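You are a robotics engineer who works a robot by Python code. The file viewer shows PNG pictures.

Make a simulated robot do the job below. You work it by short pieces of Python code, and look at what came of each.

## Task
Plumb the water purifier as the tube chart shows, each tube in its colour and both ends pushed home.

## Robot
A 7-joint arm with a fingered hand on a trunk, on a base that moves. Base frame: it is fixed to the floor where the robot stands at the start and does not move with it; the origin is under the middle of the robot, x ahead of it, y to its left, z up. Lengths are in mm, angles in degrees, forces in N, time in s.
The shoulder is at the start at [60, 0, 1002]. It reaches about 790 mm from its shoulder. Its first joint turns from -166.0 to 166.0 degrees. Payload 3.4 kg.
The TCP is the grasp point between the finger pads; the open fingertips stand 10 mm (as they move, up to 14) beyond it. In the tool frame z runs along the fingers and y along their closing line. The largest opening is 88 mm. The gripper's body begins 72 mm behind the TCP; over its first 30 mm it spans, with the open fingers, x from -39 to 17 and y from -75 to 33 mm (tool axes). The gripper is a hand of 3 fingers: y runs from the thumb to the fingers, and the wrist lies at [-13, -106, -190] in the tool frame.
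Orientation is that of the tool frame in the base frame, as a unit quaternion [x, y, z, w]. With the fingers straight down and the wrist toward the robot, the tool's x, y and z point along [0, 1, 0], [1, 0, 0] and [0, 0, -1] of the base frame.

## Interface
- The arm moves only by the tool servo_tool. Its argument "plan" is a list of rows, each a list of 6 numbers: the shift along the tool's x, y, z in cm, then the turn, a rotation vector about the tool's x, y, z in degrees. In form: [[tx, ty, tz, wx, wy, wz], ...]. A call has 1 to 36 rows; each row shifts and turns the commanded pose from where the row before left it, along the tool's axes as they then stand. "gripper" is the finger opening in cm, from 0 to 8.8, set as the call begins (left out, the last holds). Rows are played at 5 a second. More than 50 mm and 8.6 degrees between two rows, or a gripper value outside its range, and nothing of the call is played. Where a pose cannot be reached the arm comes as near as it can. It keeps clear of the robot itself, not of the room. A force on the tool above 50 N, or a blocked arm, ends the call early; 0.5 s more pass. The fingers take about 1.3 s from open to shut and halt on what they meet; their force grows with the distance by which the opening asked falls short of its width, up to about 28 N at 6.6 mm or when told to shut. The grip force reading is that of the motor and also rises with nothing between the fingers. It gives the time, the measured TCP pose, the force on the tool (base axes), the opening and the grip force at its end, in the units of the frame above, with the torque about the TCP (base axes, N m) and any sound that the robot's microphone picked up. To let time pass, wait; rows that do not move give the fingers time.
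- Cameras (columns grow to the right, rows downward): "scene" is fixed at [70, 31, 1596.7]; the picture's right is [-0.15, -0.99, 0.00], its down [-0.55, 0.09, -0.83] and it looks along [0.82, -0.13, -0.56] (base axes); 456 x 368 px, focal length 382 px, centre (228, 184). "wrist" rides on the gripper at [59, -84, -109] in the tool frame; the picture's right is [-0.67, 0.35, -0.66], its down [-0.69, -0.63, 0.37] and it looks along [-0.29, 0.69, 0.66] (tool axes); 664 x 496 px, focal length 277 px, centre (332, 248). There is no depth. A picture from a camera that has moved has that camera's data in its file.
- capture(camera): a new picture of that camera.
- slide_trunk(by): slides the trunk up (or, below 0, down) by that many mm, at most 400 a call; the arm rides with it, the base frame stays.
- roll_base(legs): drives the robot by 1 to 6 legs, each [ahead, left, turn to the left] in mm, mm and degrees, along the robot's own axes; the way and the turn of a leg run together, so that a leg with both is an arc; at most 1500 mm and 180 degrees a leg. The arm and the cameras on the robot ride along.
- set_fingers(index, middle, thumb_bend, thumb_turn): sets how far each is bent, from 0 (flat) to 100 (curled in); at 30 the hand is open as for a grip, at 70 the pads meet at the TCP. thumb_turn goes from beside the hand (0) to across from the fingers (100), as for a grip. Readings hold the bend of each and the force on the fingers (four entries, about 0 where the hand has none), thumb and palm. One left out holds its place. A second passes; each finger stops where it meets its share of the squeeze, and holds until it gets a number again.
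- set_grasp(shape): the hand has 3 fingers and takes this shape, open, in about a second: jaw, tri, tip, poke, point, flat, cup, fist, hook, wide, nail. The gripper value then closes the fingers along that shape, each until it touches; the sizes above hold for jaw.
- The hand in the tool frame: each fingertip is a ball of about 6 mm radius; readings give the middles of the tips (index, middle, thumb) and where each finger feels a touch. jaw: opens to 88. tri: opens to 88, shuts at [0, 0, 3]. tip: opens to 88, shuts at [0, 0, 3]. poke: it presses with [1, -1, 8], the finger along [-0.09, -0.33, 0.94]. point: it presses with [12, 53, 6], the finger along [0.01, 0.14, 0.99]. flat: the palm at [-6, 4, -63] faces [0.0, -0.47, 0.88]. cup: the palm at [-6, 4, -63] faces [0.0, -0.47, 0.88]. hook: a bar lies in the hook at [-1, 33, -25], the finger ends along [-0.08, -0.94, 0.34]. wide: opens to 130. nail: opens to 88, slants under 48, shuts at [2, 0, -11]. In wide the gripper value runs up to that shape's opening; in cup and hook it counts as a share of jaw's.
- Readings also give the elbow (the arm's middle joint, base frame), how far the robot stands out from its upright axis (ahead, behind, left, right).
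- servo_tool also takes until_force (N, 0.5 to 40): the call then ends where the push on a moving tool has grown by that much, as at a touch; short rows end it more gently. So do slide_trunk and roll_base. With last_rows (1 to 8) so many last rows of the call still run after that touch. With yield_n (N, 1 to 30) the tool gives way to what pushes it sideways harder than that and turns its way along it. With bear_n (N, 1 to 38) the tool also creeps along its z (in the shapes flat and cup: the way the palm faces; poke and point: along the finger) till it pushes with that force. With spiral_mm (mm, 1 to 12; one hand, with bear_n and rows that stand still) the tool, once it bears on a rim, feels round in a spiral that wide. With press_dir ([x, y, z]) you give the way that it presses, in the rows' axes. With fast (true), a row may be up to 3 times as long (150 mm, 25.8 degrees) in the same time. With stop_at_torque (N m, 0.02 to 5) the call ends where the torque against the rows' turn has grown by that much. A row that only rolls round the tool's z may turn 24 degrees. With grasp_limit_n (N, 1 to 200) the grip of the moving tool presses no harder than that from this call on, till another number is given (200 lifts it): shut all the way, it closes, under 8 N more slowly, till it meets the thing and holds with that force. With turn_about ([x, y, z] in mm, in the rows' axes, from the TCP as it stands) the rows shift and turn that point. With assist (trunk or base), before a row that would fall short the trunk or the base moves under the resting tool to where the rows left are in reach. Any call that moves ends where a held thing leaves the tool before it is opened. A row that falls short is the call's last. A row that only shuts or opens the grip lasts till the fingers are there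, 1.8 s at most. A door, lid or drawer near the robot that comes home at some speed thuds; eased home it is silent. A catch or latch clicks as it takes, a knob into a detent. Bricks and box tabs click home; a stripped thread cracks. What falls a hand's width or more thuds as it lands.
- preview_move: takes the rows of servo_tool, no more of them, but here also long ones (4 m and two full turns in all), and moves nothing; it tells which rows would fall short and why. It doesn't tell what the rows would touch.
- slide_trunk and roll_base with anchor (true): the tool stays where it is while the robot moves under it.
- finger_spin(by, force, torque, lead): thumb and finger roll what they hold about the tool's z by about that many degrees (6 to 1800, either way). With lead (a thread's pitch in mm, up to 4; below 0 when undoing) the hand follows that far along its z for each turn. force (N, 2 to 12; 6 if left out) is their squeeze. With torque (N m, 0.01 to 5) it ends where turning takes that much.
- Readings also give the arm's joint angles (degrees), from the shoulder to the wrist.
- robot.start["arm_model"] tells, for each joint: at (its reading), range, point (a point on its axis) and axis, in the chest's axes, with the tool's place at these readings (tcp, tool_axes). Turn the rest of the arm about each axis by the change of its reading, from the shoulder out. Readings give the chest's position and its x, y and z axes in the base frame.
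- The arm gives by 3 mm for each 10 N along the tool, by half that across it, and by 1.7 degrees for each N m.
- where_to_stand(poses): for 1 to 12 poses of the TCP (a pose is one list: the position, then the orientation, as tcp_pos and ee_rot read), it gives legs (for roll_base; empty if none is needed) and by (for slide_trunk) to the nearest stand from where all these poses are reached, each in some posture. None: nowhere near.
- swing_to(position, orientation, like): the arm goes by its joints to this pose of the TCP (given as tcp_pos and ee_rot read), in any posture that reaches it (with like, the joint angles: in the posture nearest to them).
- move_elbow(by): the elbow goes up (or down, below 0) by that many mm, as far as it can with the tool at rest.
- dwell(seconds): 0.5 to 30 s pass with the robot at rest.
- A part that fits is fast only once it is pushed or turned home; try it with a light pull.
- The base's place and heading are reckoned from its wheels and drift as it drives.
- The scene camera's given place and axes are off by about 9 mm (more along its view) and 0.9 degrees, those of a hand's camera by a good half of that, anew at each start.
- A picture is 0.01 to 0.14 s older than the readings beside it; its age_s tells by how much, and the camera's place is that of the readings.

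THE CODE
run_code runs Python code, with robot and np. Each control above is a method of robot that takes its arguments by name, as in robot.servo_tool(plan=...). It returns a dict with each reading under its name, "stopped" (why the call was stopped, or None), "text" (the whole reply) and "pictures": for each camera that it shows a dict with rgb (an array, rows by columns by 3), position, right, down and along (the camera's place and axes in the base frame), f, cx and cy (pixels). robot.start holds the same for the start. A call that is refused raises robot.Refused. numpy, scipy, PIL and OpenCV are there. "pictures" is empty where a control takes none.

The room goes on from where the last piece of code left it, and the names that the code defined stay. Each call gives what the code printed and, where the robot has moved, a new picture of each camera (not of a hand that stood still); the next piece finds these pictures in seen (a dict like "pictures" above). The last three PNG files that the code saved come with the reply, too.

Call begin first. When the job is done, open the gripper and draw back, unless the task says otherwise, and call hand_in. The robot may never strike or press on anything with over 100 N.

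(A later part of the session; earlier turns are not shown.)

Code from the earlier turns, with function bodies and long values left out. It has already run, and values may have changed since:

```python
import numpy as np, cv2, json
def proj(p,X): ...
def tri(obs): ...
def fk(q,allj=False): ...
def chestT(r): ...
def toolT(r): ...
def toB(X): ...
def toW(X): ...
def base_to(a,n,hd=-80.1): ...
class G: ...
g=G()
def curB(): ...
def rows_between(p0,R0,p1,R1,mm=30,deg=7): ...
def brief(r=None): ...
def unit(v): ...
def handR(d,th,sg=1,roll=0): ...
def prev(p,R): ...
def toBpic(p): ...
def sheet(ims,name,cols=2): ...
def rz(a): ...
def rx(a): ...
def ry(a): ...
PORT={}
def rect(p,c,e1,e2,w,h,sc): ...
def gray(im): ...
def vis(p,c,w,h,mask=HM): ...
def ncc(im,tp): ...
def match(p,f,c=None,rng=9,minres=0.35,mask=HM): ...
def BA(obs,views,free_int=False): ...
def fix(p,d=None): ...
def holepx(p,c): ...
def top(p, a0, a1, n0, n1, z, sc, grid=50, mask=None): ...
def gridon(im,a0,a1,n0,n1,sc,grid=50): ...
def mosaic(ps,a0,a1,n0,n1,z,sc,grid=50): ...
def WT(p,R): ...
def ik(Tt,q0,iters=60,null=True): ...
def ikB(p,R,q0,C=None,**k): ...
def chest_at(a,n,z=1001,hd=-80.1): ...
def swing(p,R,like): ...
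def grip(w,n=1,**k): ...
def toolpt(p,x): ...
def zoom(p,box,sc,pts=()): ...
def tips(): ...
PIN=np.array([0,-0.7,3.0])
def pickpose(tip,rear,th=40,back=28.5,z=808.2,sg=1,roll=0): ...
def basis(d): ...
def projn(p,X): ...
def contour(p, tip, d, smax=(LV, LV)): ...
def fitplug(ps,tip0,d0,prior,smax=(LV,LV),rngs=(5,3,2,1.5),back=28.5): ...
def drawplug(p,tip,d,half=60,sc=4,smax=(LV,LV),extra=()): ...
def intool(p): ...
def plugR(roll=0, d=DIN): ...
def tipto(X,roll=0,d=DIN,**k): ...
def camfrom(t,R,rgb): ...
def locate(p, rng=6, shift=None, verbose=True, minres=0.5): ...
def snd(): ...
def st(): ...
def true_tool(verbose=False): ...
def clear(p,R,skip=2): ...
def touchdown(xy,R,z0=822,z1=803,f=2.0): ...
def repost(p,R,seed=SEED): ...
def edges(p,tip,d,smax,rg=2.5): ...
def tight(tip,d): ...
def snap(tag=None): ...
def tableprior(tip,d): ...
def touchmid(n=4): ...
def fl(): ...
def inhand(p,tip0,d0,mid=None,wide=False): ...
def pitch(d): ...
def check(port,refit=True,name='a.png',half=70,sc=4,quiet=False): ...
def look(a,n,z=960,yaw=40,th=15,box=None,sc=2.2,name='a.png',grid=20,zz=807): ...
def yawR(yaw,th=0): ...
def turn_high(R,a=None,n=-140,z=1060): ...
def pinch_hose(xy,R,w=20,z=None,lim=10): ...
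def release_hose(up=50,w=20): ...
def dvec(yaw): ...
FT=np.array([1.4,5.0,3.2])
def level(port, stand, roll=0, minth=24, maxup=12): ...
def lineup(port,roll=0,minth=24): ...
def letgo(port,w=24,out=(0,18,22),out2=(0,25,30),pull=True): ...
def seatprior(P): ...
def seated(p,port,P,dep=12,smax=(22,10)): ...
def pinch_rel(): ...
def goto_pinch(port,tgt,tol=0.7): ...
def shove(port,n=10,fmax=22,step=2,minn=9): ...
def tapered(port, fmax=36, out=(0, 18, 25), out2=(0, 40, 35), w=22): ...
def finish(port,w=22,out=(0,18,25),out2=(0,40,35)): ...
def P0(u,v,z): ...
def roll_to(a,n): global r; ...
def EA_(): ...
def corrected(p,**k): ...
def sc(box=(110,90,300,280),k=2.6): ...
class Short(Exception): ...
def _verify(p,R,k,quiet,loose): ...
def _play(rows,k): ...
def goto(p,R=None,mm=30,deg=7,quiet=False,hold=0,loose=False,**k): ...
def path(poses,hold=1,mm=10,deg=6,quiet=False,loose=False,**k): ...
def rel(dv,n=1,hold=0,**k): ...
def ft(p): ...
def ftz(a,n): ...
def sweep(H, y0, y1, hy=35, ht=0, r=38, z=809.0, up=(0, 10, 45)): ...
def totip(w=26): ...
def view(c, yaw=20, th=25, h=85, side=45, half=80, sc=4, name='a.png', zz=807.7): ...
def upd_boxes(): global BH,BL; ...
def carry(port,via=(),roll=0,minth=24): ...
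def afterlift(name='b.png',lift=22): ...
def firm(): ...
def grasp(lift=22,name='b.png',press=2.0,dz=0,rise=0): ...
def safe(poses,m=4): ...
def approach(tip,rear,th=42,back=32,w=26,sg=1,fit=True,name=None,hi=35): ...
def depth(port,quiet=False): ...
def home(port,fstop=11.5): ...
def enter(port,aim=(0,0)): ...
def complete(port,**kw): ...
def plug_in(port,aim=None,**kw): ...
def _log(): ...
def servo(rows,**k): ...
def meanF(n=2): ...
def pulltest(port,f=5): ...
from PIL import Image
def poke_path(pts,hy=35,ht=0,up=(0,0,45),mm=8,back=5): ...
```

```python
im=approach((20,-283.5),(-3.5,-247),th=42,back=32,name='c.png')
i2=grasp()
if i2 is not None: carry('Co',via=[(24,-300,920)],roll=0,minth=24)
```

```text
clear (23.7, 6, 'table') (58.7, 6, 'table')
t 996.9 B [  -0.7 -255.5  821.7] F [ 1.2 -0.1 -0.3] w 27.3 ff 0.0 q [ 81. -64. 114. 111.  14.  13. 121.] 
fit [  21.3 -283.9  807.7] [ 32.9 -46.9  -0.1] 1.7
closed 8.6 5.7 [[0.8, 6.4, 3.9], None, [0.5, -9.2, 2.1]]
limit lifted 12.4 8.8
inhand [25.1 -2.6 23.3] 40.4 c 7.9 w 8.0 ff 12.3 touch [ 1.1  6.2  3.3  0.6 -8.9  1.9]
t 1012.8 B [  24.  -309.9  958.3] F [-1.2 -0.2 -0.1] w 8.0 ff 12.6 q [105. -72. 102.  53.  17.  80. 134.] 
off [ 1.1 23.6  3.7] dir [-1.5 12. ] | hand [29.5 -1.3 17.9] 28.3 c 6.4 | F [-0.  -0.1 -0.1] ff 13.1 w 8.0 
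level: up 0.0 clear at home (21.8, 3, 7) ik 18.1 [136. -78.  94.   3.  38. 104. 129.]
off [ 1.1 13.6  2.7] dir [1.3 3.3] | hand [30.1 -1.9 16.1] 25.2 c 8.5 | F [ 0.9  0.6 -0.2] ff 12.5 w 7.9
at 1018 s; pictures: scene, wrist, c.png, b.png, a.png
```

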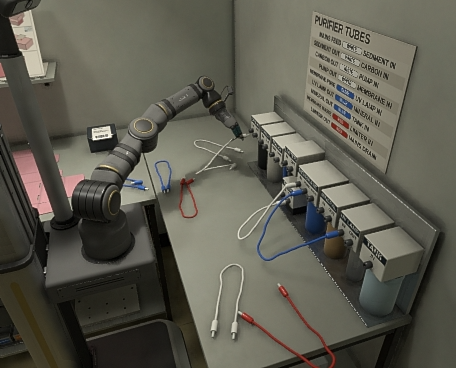

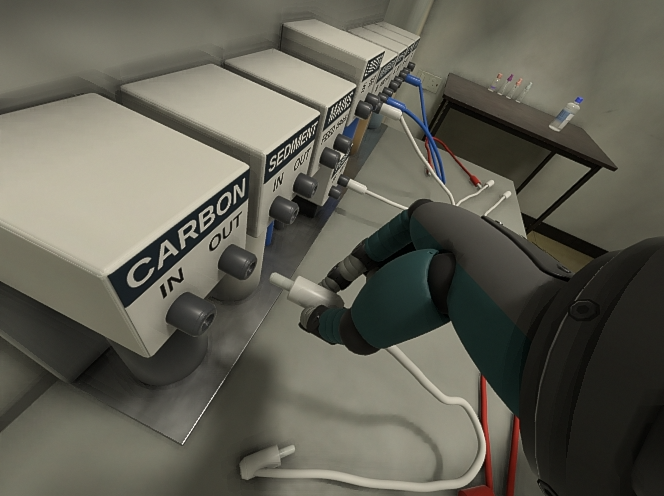

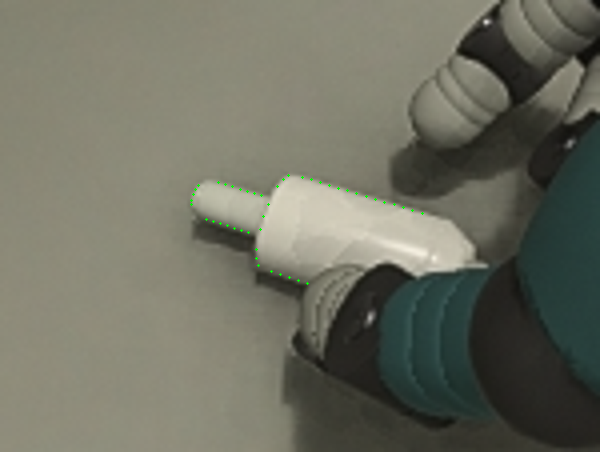

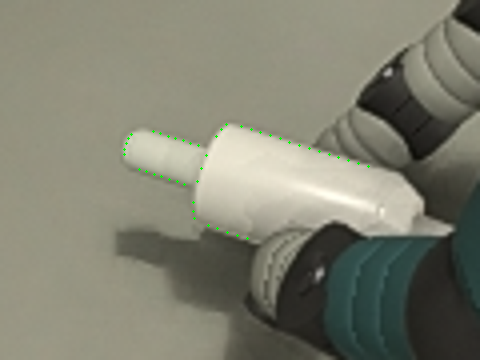

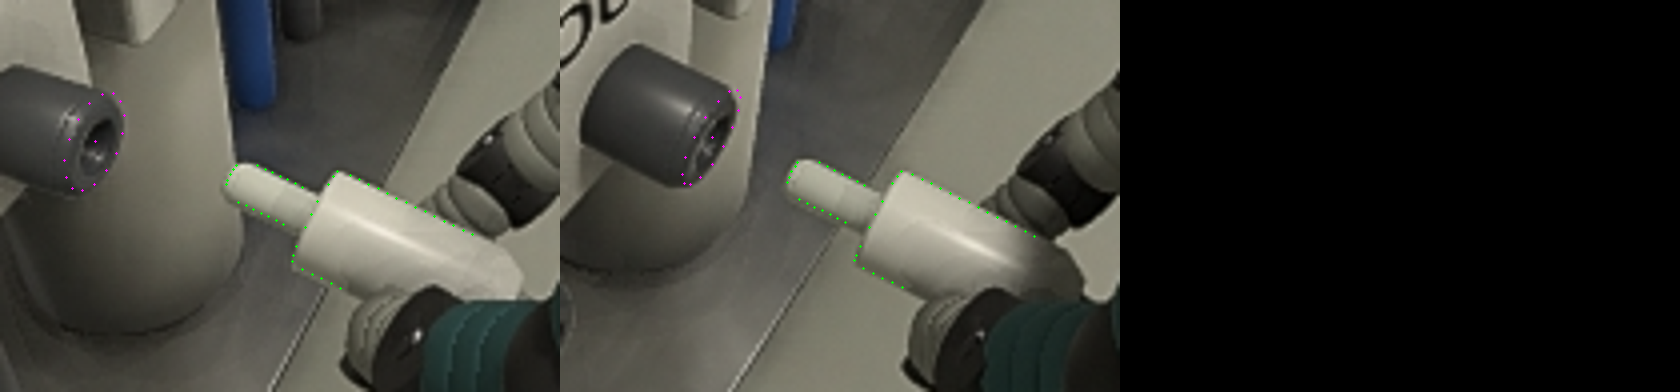

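```python
brief();print(toB(g.r['chest position']))
sh=np.array([-254,185,1002.])
for roll in (-25,-15,0,15,25):
    R=plugR(roll);end=g.P+[0,-16,0]-R@g.tip
    q,e,pts=ikB(end,R,g.r['joint angles']);w=end+R@[-13,-106,-190]
    print(roll,round(e,1),q.round(0),clear(end,R),w,np.linalg.norm(w-pts[1]).round(0),pts[1])
```

```text
t 1016.6 B [  22.1 -320.2  962.9] F [-0.5 -0.1  0.3] w 7.9 ff 12.5 q [121. -72. 108.  28.  20.  95. 126.] 
[-254.2  244.6  998.4]
-25 63.3 [120. -81. 101.  28.  10. 101. 117.] (14.8, 3, 7) [ 191.4 -260.4 1067.2] 634.0 [-255.2  183.8  998.7]
-15 52.4 [121. -78. 100.  28.  18.  99. 119.] (15.2, 3, 7) [ 170.2 -260.4 1094.9] 623.0 [-255.2  183.8  998.7]
0 32.5 [123. -75.  98.  28.  31.  97. 121.] (17.8, 3, 7) [ 130.3 -260.4 1128.5] 602.0 [-255.2  183.8  998.7]
15 4.0 [137. -74.  94.  10.  52.  99. 129.] (19.2, 2, 9) [  83.1 -260.4 1150.7] 579.0 [-255.2  183.8  998.7]
25 0.0 [124. -67. 105.  38.  45.  86. 122.] (17.8, 2, 9) [  49.1 -260.4 1158.3] 562.0 [-255.2  183.8  998.7]
at 1018 s; pictures: none, as the robot has not moved
```

```python
rel([0,25,0],3,1)
g.r=robot.slide_trunk(by=110,anchor=True);brief();print(toB(g.r['chest position']))
P=PORT['Co']
tipto(P+[0,35,0],roll=20,mm=8,deg=3,hold=2)
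ims=lineup('Co',20,24)
```

```text
t 1024.4 B [  20.4 -293.9  963.2] F [ 0.   0.1 -0.2] w 7.9 ff 13.2 q [107. -76. 112.  56.  19.  77. 132.] 
[-253.3  244.8 1106.7]
t 1026.4 B [  23.  -301.3  961.2] F [-0.5  0.2  0.5] w 7.8 ff 12.7 q [108. -65. 117.  68.  30.  65. 126.] 
off [ 1.1 34.7  6.5] dir [-2.5  9.5] | hand [31.3 -2.6  9.6] 15.4 c 8.9 | F [ 0.  -0.1 -0.4] ff 12.7 w 7.8 
level: up 8.6 clear at home (19.5, 2, 9) ik 0.0 [121. -75. 112.  45.  39.  75. 125.]
off [-1.  15.  -1.6] dir [-2.8  7. ] | hand [31.1 -2.5  9.9] 16.4 c 7.5 | F [ 0.2 -0.4 -0.2] ff 12.6 w 7.8
at 1029 s; pictures: scene, wrist, a.png
```

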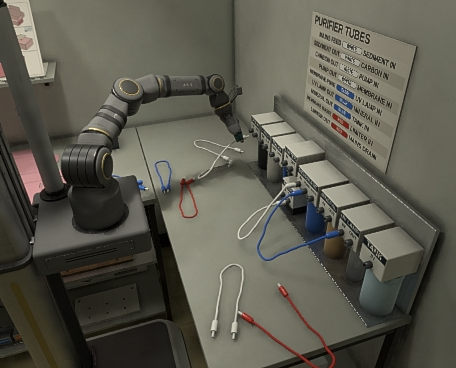

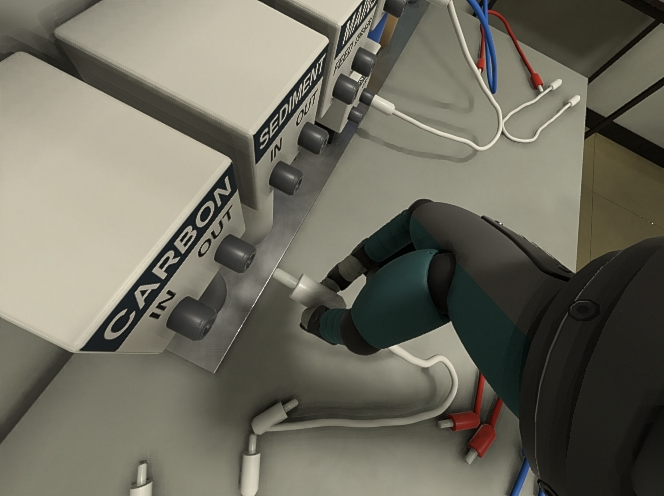

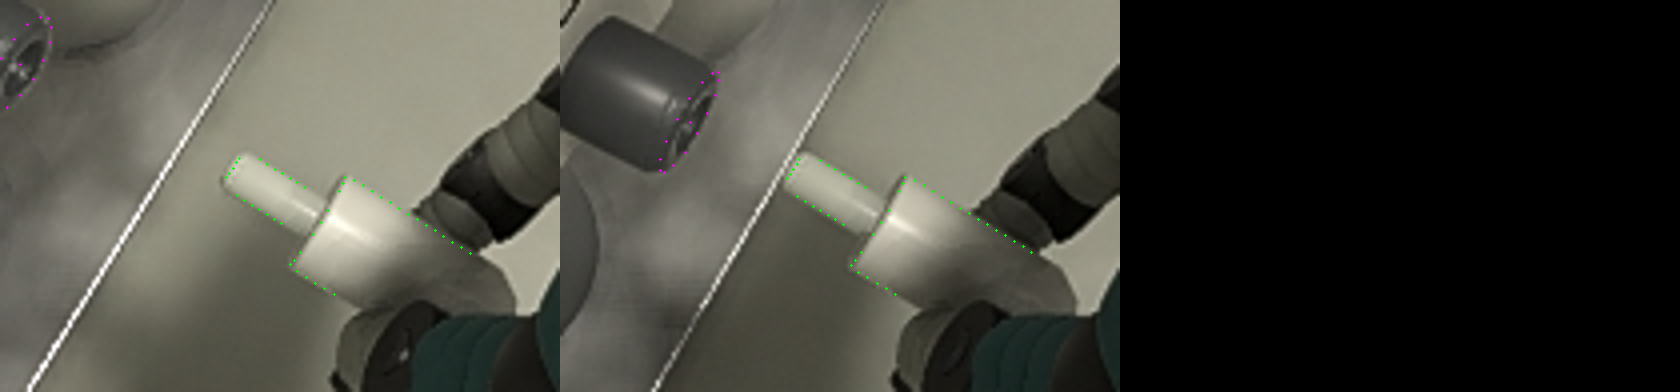

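```python
level('Co',11,20,20);check('Co',name=None)
print(plug_in('Co'))
```

```text
level: up 3.6 clear at home (19.9, 2, 9) ik 0.0 [126. -77. 111.  38.  42.  81. 123.]
off [ 0.9 10.7  1. ] dir [-0.3  5.8] | hand [31.5 -3.1  8.9] 14.6 c 8.2 | F [0.2 0.5 0.1] ff 13.1 w 7.8 
off [-3.4  0.6  0.2] dir [-4.3  5.6] | hand [35.2 -1.1  9.3] 13.4 c 30.1 | F [-0.7 -0.3 -0.8] ff 12.4 w 6.9 
locate: too few 1
off [-3.2  1.8 -5.9] dir [-1.2 -3.2] | hand [33.1 -1.2 14.8] 22.8 c 27.8 | F [-0.7  0.5  0.1] ff 28.0 w 0.0 
locate: too few 1
off [-1.5  2.4  2.9] dir [-3.3  2.8] | hand [34.7 -1.3 11.3] 16.4 c 27.4 | F [-0.1  0.6  0. ] ff 27.6 w 0.0 
off [ 0.5 -1.7  0.5] dir [-3.4  3.4] | hand [37.4 -1.3 11.6] 15.7 c 28.4 | F [-0.4 -0.1 -1.3] ff 27.8 w 0.0 
not aligned
False
at 1040 s; pictures: scene, wrist, a.png
```

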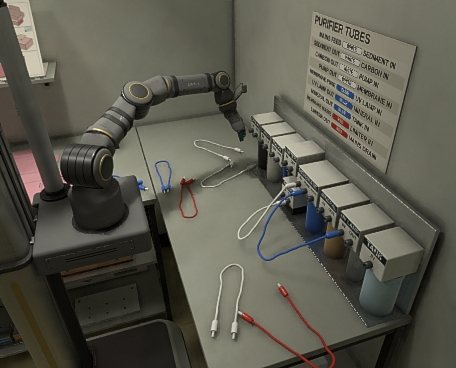

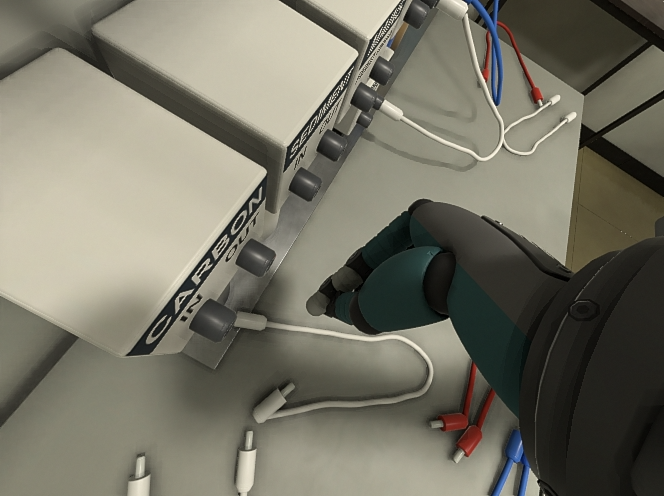

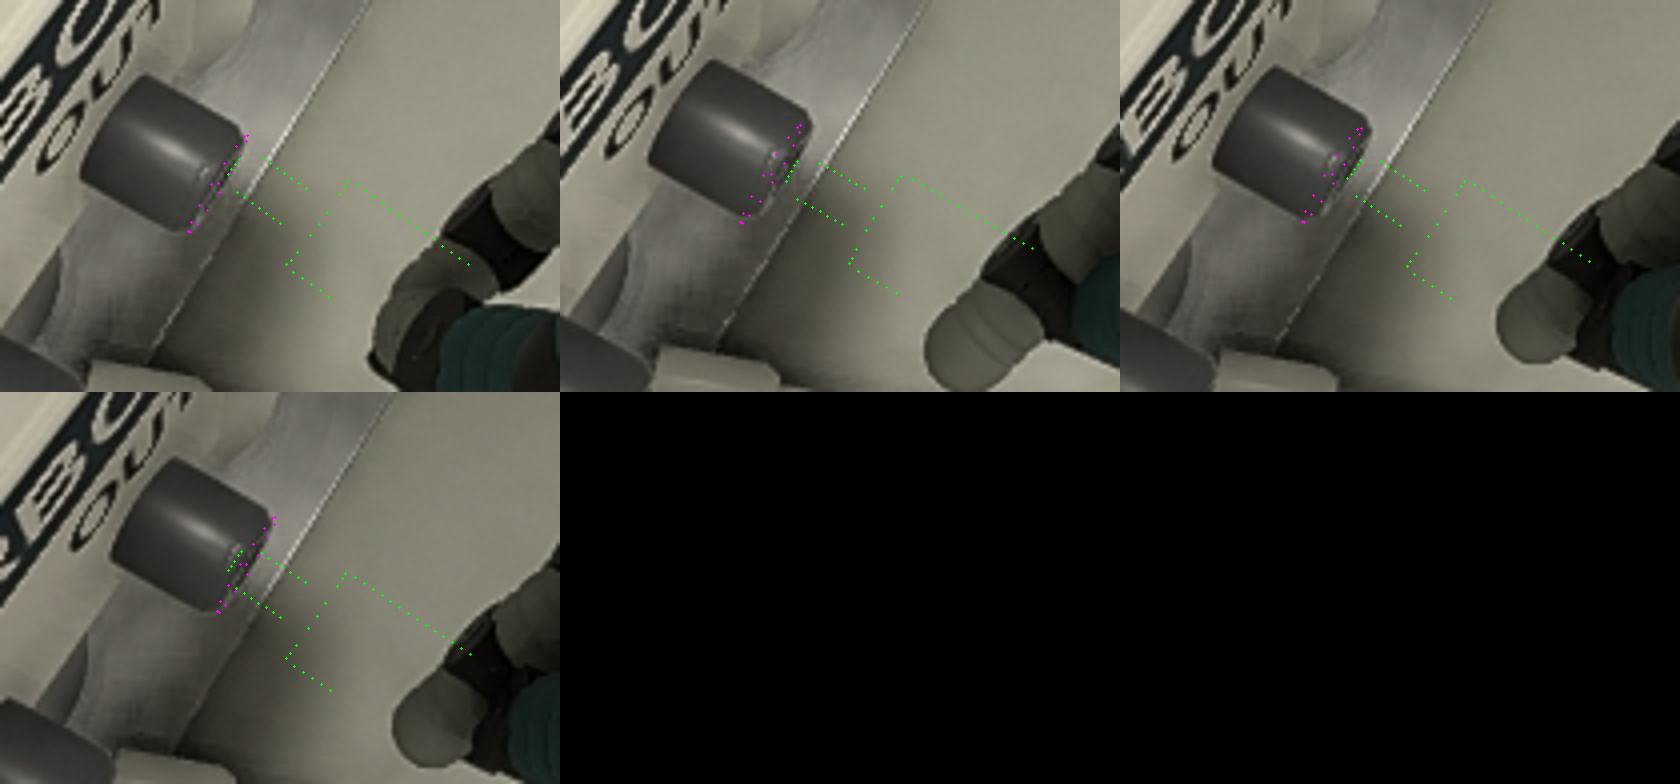

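```python
print(g.sounds[-3:])
grip(22,2,grasp_limit_n=200)
rel([0,60,0],3,0)
goto([-20,-240,950],yawR(30,25),hold=2)
p=snap();Image.fromarray(top(p,-160,240,-420,-60,805,2.5,20)).save('a.png')
print(g.r['text'][-1500:])
```

```text
[]
t 1045.9 B [ -19.5 -239.1  951.1] F [ 0.2 -0.   0. ] w 20.5 ff 0.1 q [ 83. -58. 110. 105.  18.  35. 102.] 
time: 1045.9
tcp_pos: [1239.9, -119.4, 951.1]
ee_rot: [0.884, -0.413, 0.197, 0.094]
force: [0.2, 0.0, 0.0]
mean force: [0.13, 0.22, 0.28]
wrist_torque: [-0.04, 0.01, -0.02]
gripper_width: 20.5
finger_force: 0.1
shape: tip
bend: [60.0, 93.0, 61.0, 100.0]
finger forces: [0.0, 0.0, 0.0, 0.0, 0.0, 0.1]
fingertips: [[-0.1, 16.2, 2.5], [-6.4, -3.3, -38.8], [0.1, -18.8, 2.6]]
joint angles: [83.4, -58.4, 110.5, 104.6, 18.0, 35.0, 102.4]
elbow: [1165.3, 290.8, 1233.0]
joints allow a turn about the tool's z of: [120.0, -360.0]
trunk travel left (down, up): [-580.0, 10.0]
robot x, y, heading: [922.6, 316.9, -80.2]
stands out: [503.0, 272.0, 342.0, 266.0]
chest position: [926.2, 317.3, 1107.2]
chest axes: [[0.1683, -0.9857, 0.0005], [0.9857, 0.1683, -0.0013], [0.0012, 0.0007, 1.0]]
at 1046 s; pictures: scene, wrist, a.png
```

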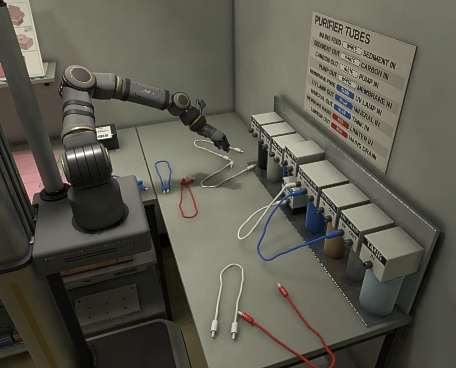

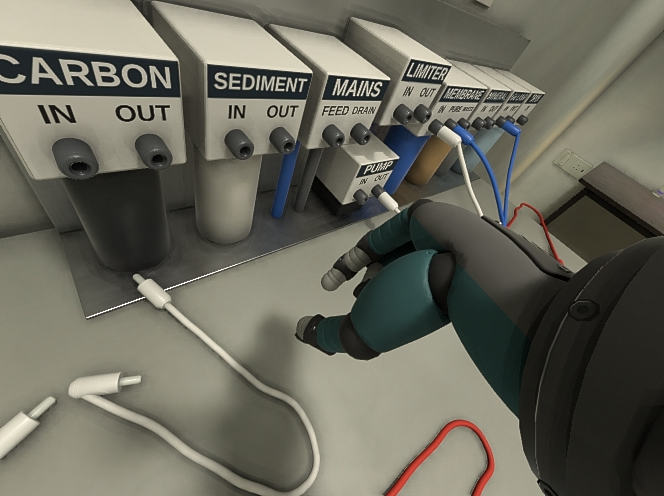

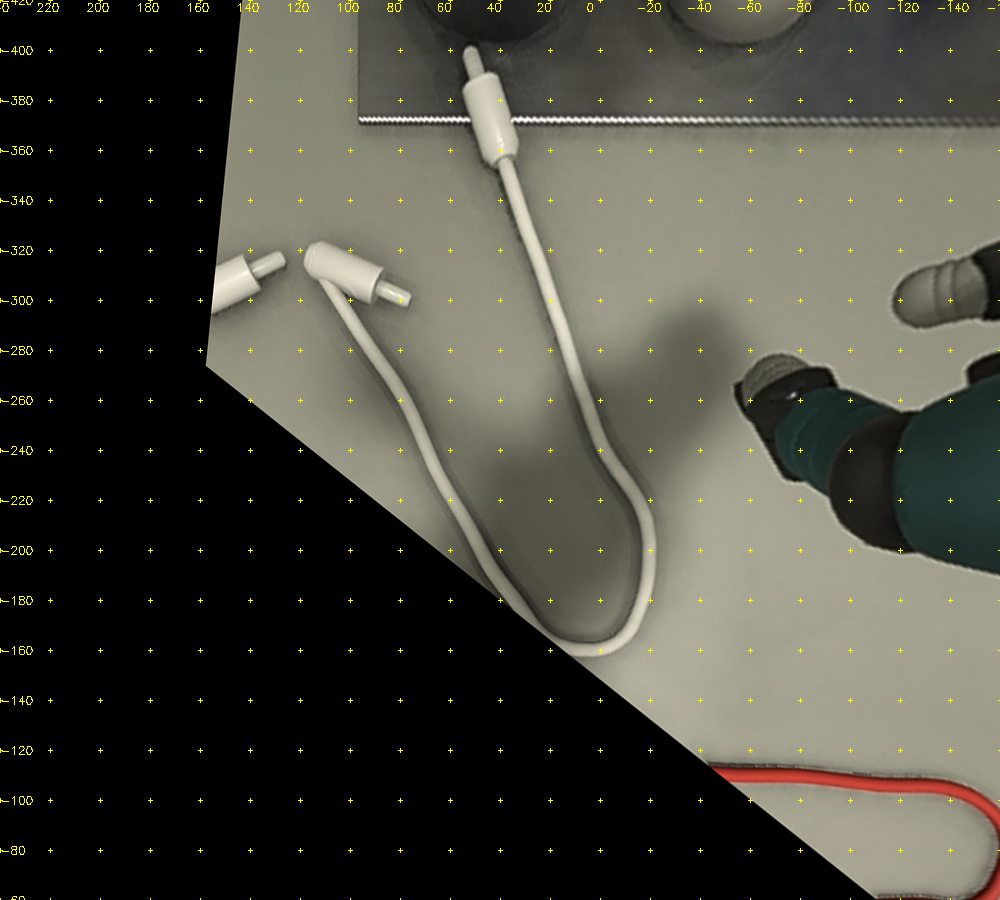

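```python
print(poke_path([(2,-178),(-15,-160),(-60,-148),(-125,-150)],hy=45))
totip()
view((40,-260),yaw=30,th=25,h=110,side=50,half=140,sc=3);brief()
```

```text
clear (38.7, 5, 'table')
tip z 805.7064515806263
True
t 1064.9 B [ -11.8 -274.   919.9] F [-0.1 -0.3  0.4] w 27.4 ff 0.0 q [ 92. -65. 115.  96.  22.  35. 101.]
at 1065 s; pictures: scene, wrist, a.png
```

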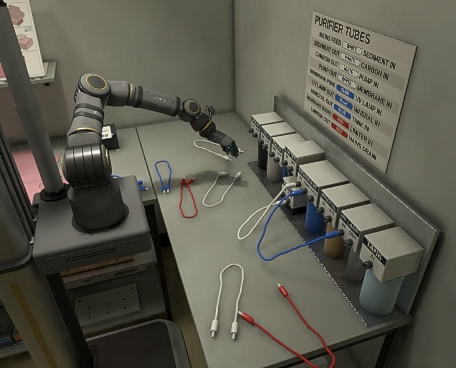

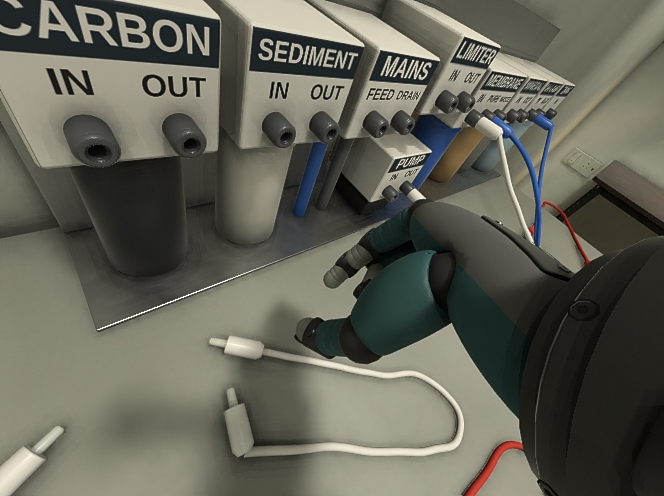

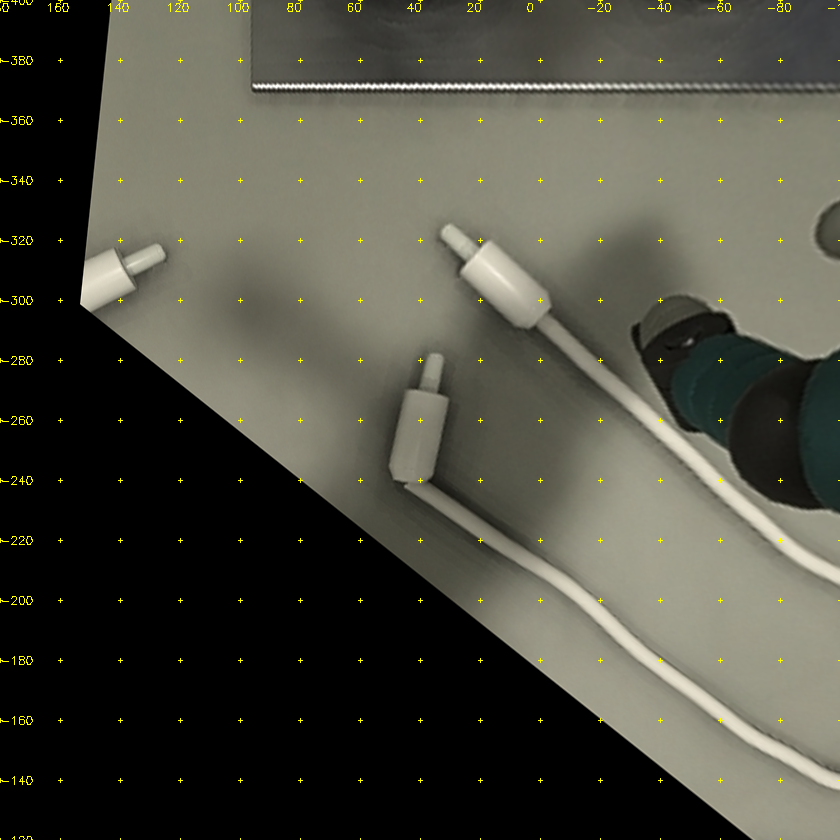

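```python
ims=[]
for shp in ('nail','jaw','tri','tip'):
    g.r=robot.set_grasp(shape=shp)
    for w in (40,26,15,8):
        grip(w,2,grasp_limit_n=200);print(shp,w,g.r['gripper_width'],g.r['bend'],g.r['fingertips'])
        if w==15: ims.append(zoom(snap(),(270,190,470,380),3))
sheet(ims,'a.png',2)
grip(26,1)
print(PIN,FT)
```

```text
nail 40 40.0 [60.0, 93.0, 40.0, 100.0] [[0.6, 26.3, -10.4], [-8.1, -2.0, -40.4], [-0.3, -25.8, -11.7]]
nail 26 26.0 [69.0, 93.0, 50.0, 100.0] [[0.7, 19.4, -9.3], [-6.9, -3.0, -38.8], [0.8, -19.3, -12.0]]
nail 15 15.1 [72.0, 93.0, 50.0, 100.0] [[2.0, 12.9, -10.4], [-6.9, -3.0, -38.8], [1.6, -14.0, -12.1]]
nail 8 5.8 [74.0, 93.0, 50.0, 100.0] [[3.0, 9.5, -9.2], [-7.2, -2.5, -39.8], [1.8, -10.4, -12.2]]
jaw 40 39.8 [52.0, 52.0, 52.0, 100.0] [[4.9, 24.9, 2.8], [-8.5, 25.9, 2.8], [-0.1, -26.5, 1.8]]
jaw 26 24.7 [57.0, 58.0, 59.0, 100.0] [[4.7, 19.5, 4.2], [-9.4, 18.3, 3.7], [0.1, -18.9, 2.0]]
jaw 15 14.3 [63.0, 63.0, 64.0, 100.0] [[4.7, 12.6, 3.3], [-9.2, 13.5, 4.1], [-0.3, -14.2, 3.1]]
jaw 8 7.1 [67.0, 67.0, 67.0, 100.0] [[4.5, 9.1, 4.0], [-9.1, 10.4, 3.0], [0.4, -9.4, 2.6]]
tri 40 38.5 [52.0, 52.0, 52.0, 100.0] [[6.8, 26.4, 3.8], [-6.4, 26.1, 3.1], [-0.3, -26.2, 1.5]]
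tri 26 24.5 [60.0, 60.0, 59.0, 100.0] [[7.0, 17.2, 3.0], [-6.7, 16.5, 2.8], [1.5, -16.3, 2.5]]
tri 15 13.6 [62.0, 64.0, 64.0, 100.0] [[7.0, 14.5, 4.0], [-6.7, 12.9, 3.6], [-0.2, -14.9, 3.1]]
tri 8 8.6 [67.0, 67.0, 67.0, 100.0] [[6.3, 9.0, 2.8], [-7.1, 10.0, 2.8], [-0.1, -8.9, 1.8]]
tip 40 39.8 [51.0, 93.0, 51.0, 100.0] [[-0.2, 26.8, 4.1], [-7.0, -2.8, -39.0], [-0.2, -26.5, 2.0]]
tip 26 24.1 [57.0, 93.0, 59.0, 100.0] [[0.2, 19.2, 4.5], [-7.8, -3.1, -40.6], [-0.2, -19.3, 2.1]]
tip 15 14.3 [63.0, 93.0, 63.0, 100.0] [[1.4, 12.5, 3.0], [-7.7, -3.3, -38.1], [0.0, -12.7, 2.2]]
tip 8 7.8 [65.0, 93.0, 67.0, 100.0] [[1.4, 10.4, 3.4], [-7.0, -2.9, -39.9], [0.4, -10.3, 2.5]]
[ 0.  -0.7  3. ] [1.4 5.  3.2]
at 1092 s; pictures: scene, wrist, a.png
```

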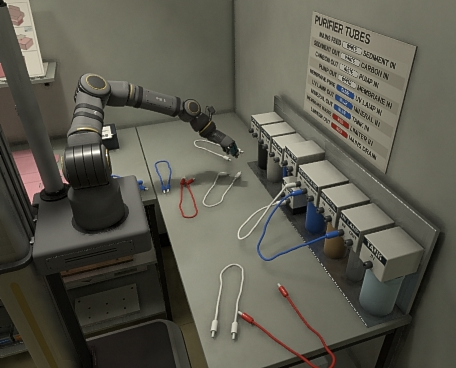

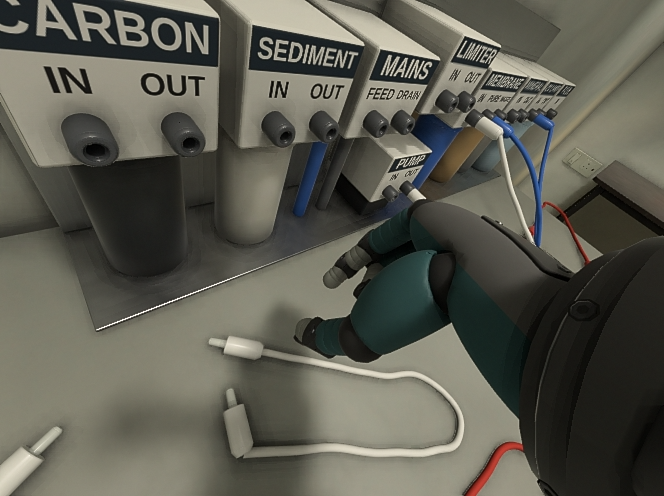

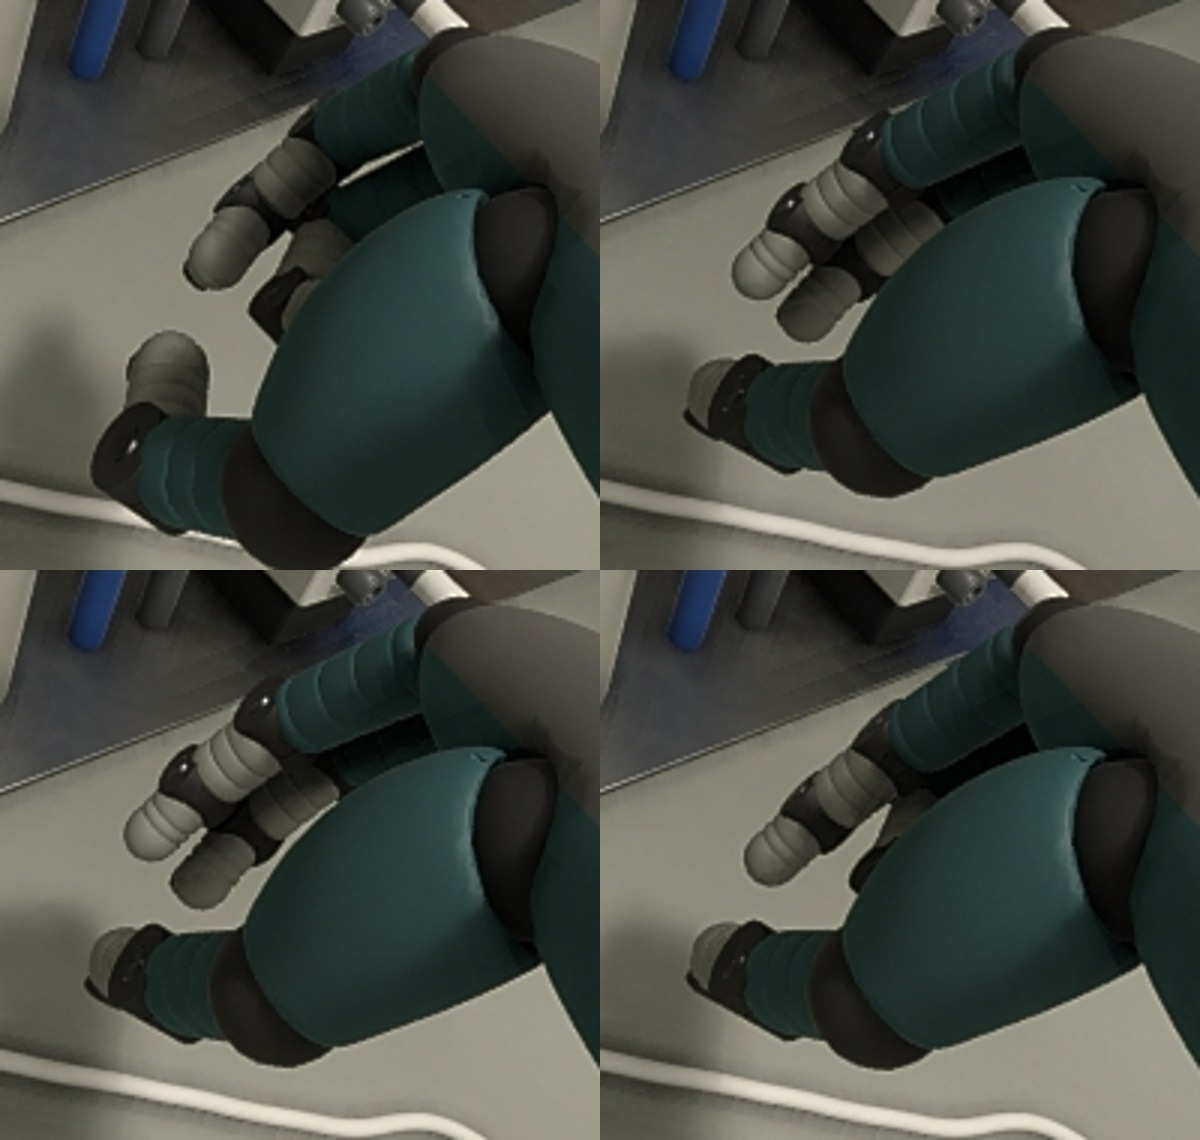

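```python
PINS={'tip':np.array([0,-0.7,3.]),'nail':np.array([1.8,-0.5,-11.]),'jaw':np.array([0,-0.5,3.]),'tri':np.array([0,-0.5,3.])}
def setshape(shp,w=26):
    global PIN
    if g.r['shape']!=shp: g.r=robot.set_grasp(shape=shp)
    grip(w,1,grasp_limit_n=200);PIN=PINS[shp]
def hs(tag=''):
    print(tag,'t',g.r['time'],'w',g.r['gripper_width'],'ff',g.r['finger_force'],g.r['finger forces'][:5],'touch',g.r.get('touch'),'tips',g.r['fingertips'][0],g.r['fingertips'][2],g.r['stopped'] or '')
setshape('nail',26)
im=approach((32,-324),(-1,-295),th=35,back=31,name='c.png')
tp,d,th,back,sg=g.pl
pp,Rp=pickpose(tp,tp-d,th,back,sg=sg)
goto(pp+[0,0,5],Rp,mm=4,quiet=True,hold=1)
rel([0,0,-10],10,0,until_force=2.5);print(curB()[0]-pp,tips());hs('down')
grip(0,4,grasp_limit_n=6);hs('shut')
ims=[zoom(snap(),(220,190,420,380),3)]
rel([0,0,8],1,3);hs('lift')
ims.append(zoom(snap(),(220,190,420,380),3))
sheet(ims,'a.png',2)
```

```text
clear (15.8, 6, 'table') (50.8, 6, 'table')
t 1097.9 B [  13.8 -306.5  807.4] F [-0.  -0.7 -0.8] w 26.1 ff 0.0 q [106. -73. 134.  94.  27.  -2.  92.] 
fit [  33.4 -322.3  807.8] [ 41.9 -39.1   0.1] 1.9
[0.2 1.  4.5] [[  -3.3 -314.8  812.1]
 [  -4.7 -282.6  831. ]
 [  24.3 -284.9  812.8]]
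down t 1100.6 w 27.1 ff 0.1 [0.0, 0.0, 0.1, 0.1, 0.6] touch [None, None, [-1.2, -41.5, -10.8]] tips [1.0, 19.9, -10.8] [1.3, -20.8, -11.4] stopped in row 6: the force on the tool changed by as much as was asked; the commanded pose now lies on the row's line, as far along as the tool got
shut t 1102.7 w 8.9 ff 3.0 [2.6, 0.0, 0.0, 0.0, 2.6] touch [[0.7, 4.9, -8.7], None, [1.2, -9.1, -8.4]] tips [3.0, 9.3, -10.7] [1.4, -13.5, -12.0] 
lift t 1104.0 w 8.4 ff 3.8 [3.7, 0.1, 0.1, 0.0, 3.7] touch [[0.6, 4.7, -7.7], None, [0.9, -8.8, -8.6]] tips [3.0, 9.3, -10.7] [1.4, -13.5, -12.0]
at 1104 s; pictures: scene, wrist, c.png, a.png
```

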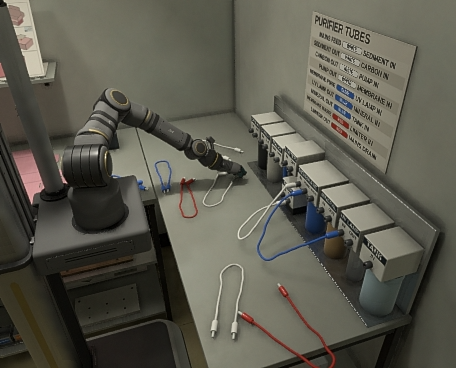

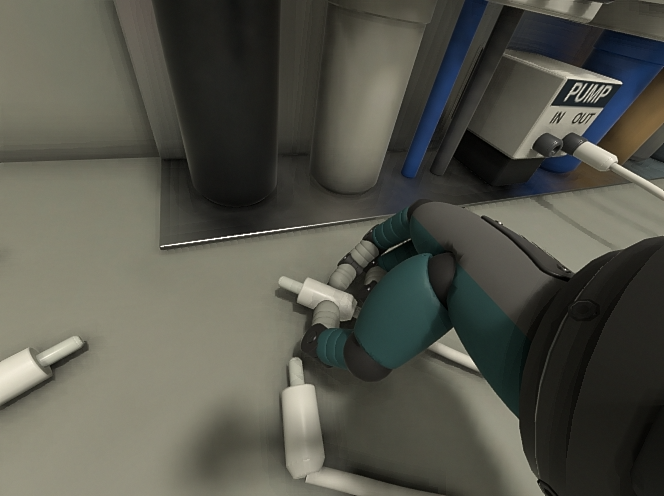

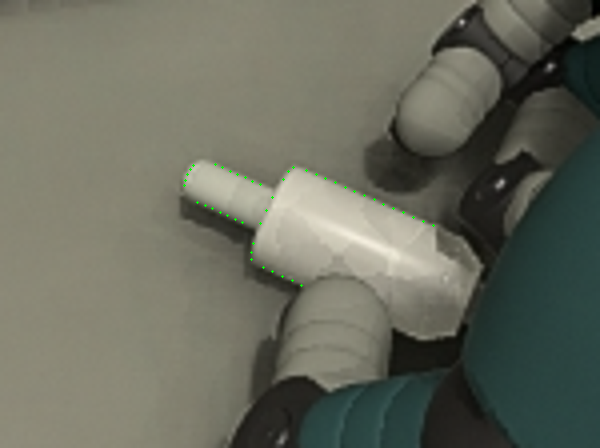

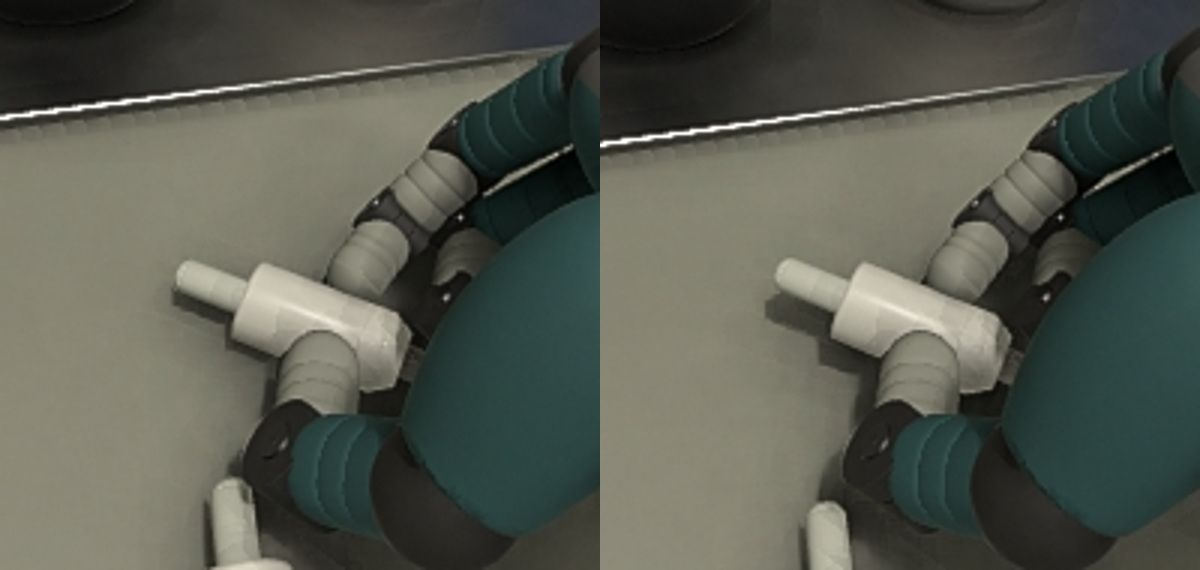

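```python
rel([-45,5,0],4,1);rel([0,0,-8],2,1);grip(26,2,grasp_limit_n=200);rel([0,0,30],2,2)
p=snap();Image.fromarray(top(p,-100,80,-380,-200,807.7,4,10)).save('a.png')
```

```text
at 1109 s; pictures: scene, wrist, a.png
```

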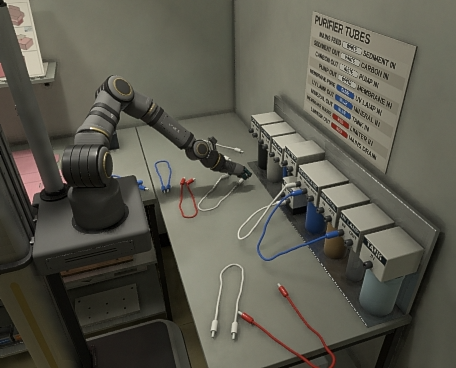

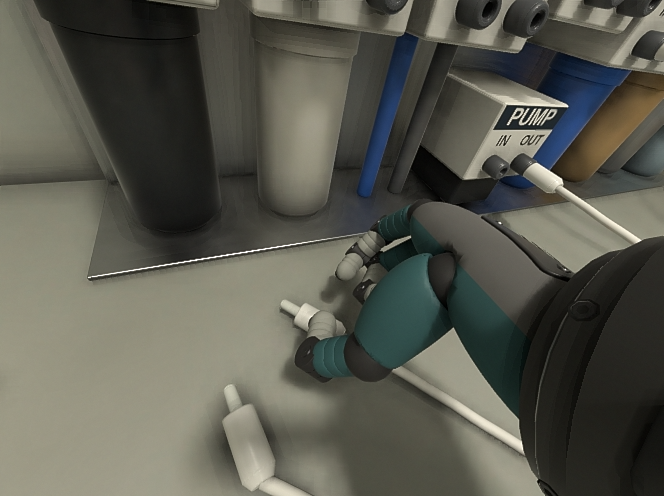

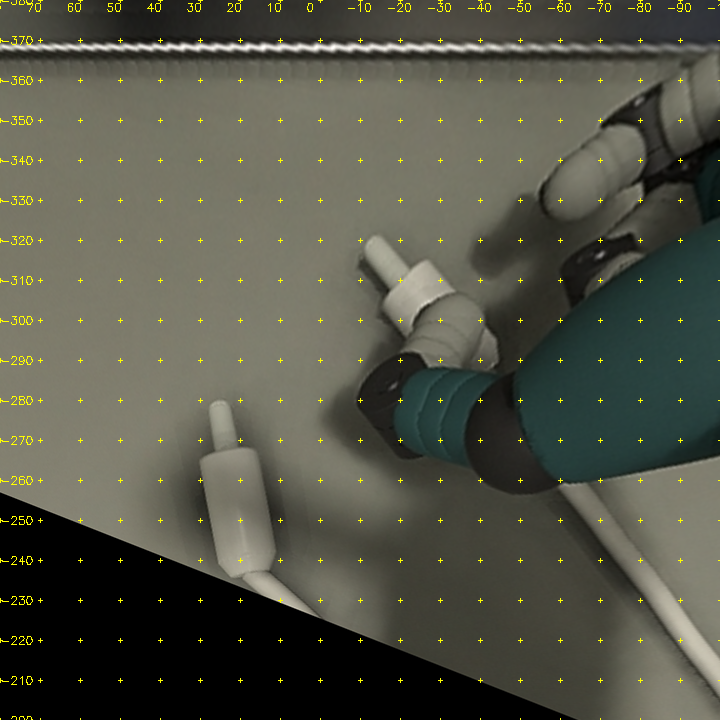

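```python
im=approach((-12,-320.5),(-40,-287),th=35,back=31,name='c.png')
def down(press=2.5):
    tp,d,th,back,sg=g.pl
    pp,Rp=pickpose(tp,tp-d,th,back,sg=sg)
    goto(pp+[0,0,5],Rp,mm=4,quiet=True,hold=1)
    rel([0,0,-10],10,0,until_force=press);print(curB()[0]-pp,tips()[:,2]);hs('down');return (curB()[0]-pp)[2]
z=down()
grip(0,4,grasp_limit_n=6);hs('shut')
ims=[zoom(snap(),(220,190,420,380),3)]
rel([0,0,8],1,3);hs('lift')
ims.append(zoom(snap(),(220,190,420,380),3))
grip(0,4,grasp_limit_n=14);hs('14')
ims.append(zoom(snap(),(220,190,420,380),3))
grip(0,4,grasp_limit_n=200);hs('200')
ims.append(zoom(snap(),(220,190,420,380),3))
sheet(ims,'a.png',2)
```

```text
clear (15.8, 6, 'table') (50.8, 6, 'table')
t 1110.7 B [ -30.2 -302.   809.8] F [ 0.1 -0.  -0.7] w 26.1 ff 0.1 q [102. -75. 129.  98.  33.   1.  95.] 
fit [ -13.9 -319.7  807.8] [ 36.9 -43.8   0.1] 2.1
[-0.1  0.6  1. ] [808.9 827.2 809.6]
down t 1113.5 w 26.1 ff 0.1 [0.0, 0.5, 0.1, 0.0, 0.0] touch [None, [-6.2, 1.5, -20.7], None] tips [1.2, 19.0, -11.1] [1.0, -20.5, -12.0] stopped in row 7: the force on the tool changed by as much as was asked; the commanded pose now lies on the row's line, as far along as the tool got
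shut t 1115.8 w 10.7 ff 5.9 [4.4, 0.0, 0.0, 0.1, 4.5] touch [[2.5, 6.4, -9.9], None, [1.6, -8.5, -10.7]] tips [3.4, 8.8, -10.5] [2.0, -12.9, -11.6] 
lift t 1116.6 w 10.6 ff 5.5 [4.3, 0.0, 0.1, 0.0, 4.5] touch [[1.8, 5.9, -10.0], None, [2.1, -9.5, -11.0]] tips [3.4, 8.8, -10.5] [2.0, -12.9, -11.6] 
14 t 1117.5 w 8.4 ff 13.5 [12.3, 0.0, 0.0, 0.0, 12.2] touch [[2.1, 6.4, -7.7], None, [4.5, -8.6, -8.9]] tips [2.9, 8.0, -10.0] [2.0, -12.9, -11.6] 
200 t 1118.4 w 6.5 ff 28.4 [24.4, 0.0, 0.0, 0.0, 23.9] touch [[2.6, 5.5, -7.4], None, [4.4, -8.4, -8.2]] tips [2.9, 8.0, -10.0] [2.9, -13.5, -10.6]
at 1118 s; pictures: scene, wrist, c.png, a.png
```

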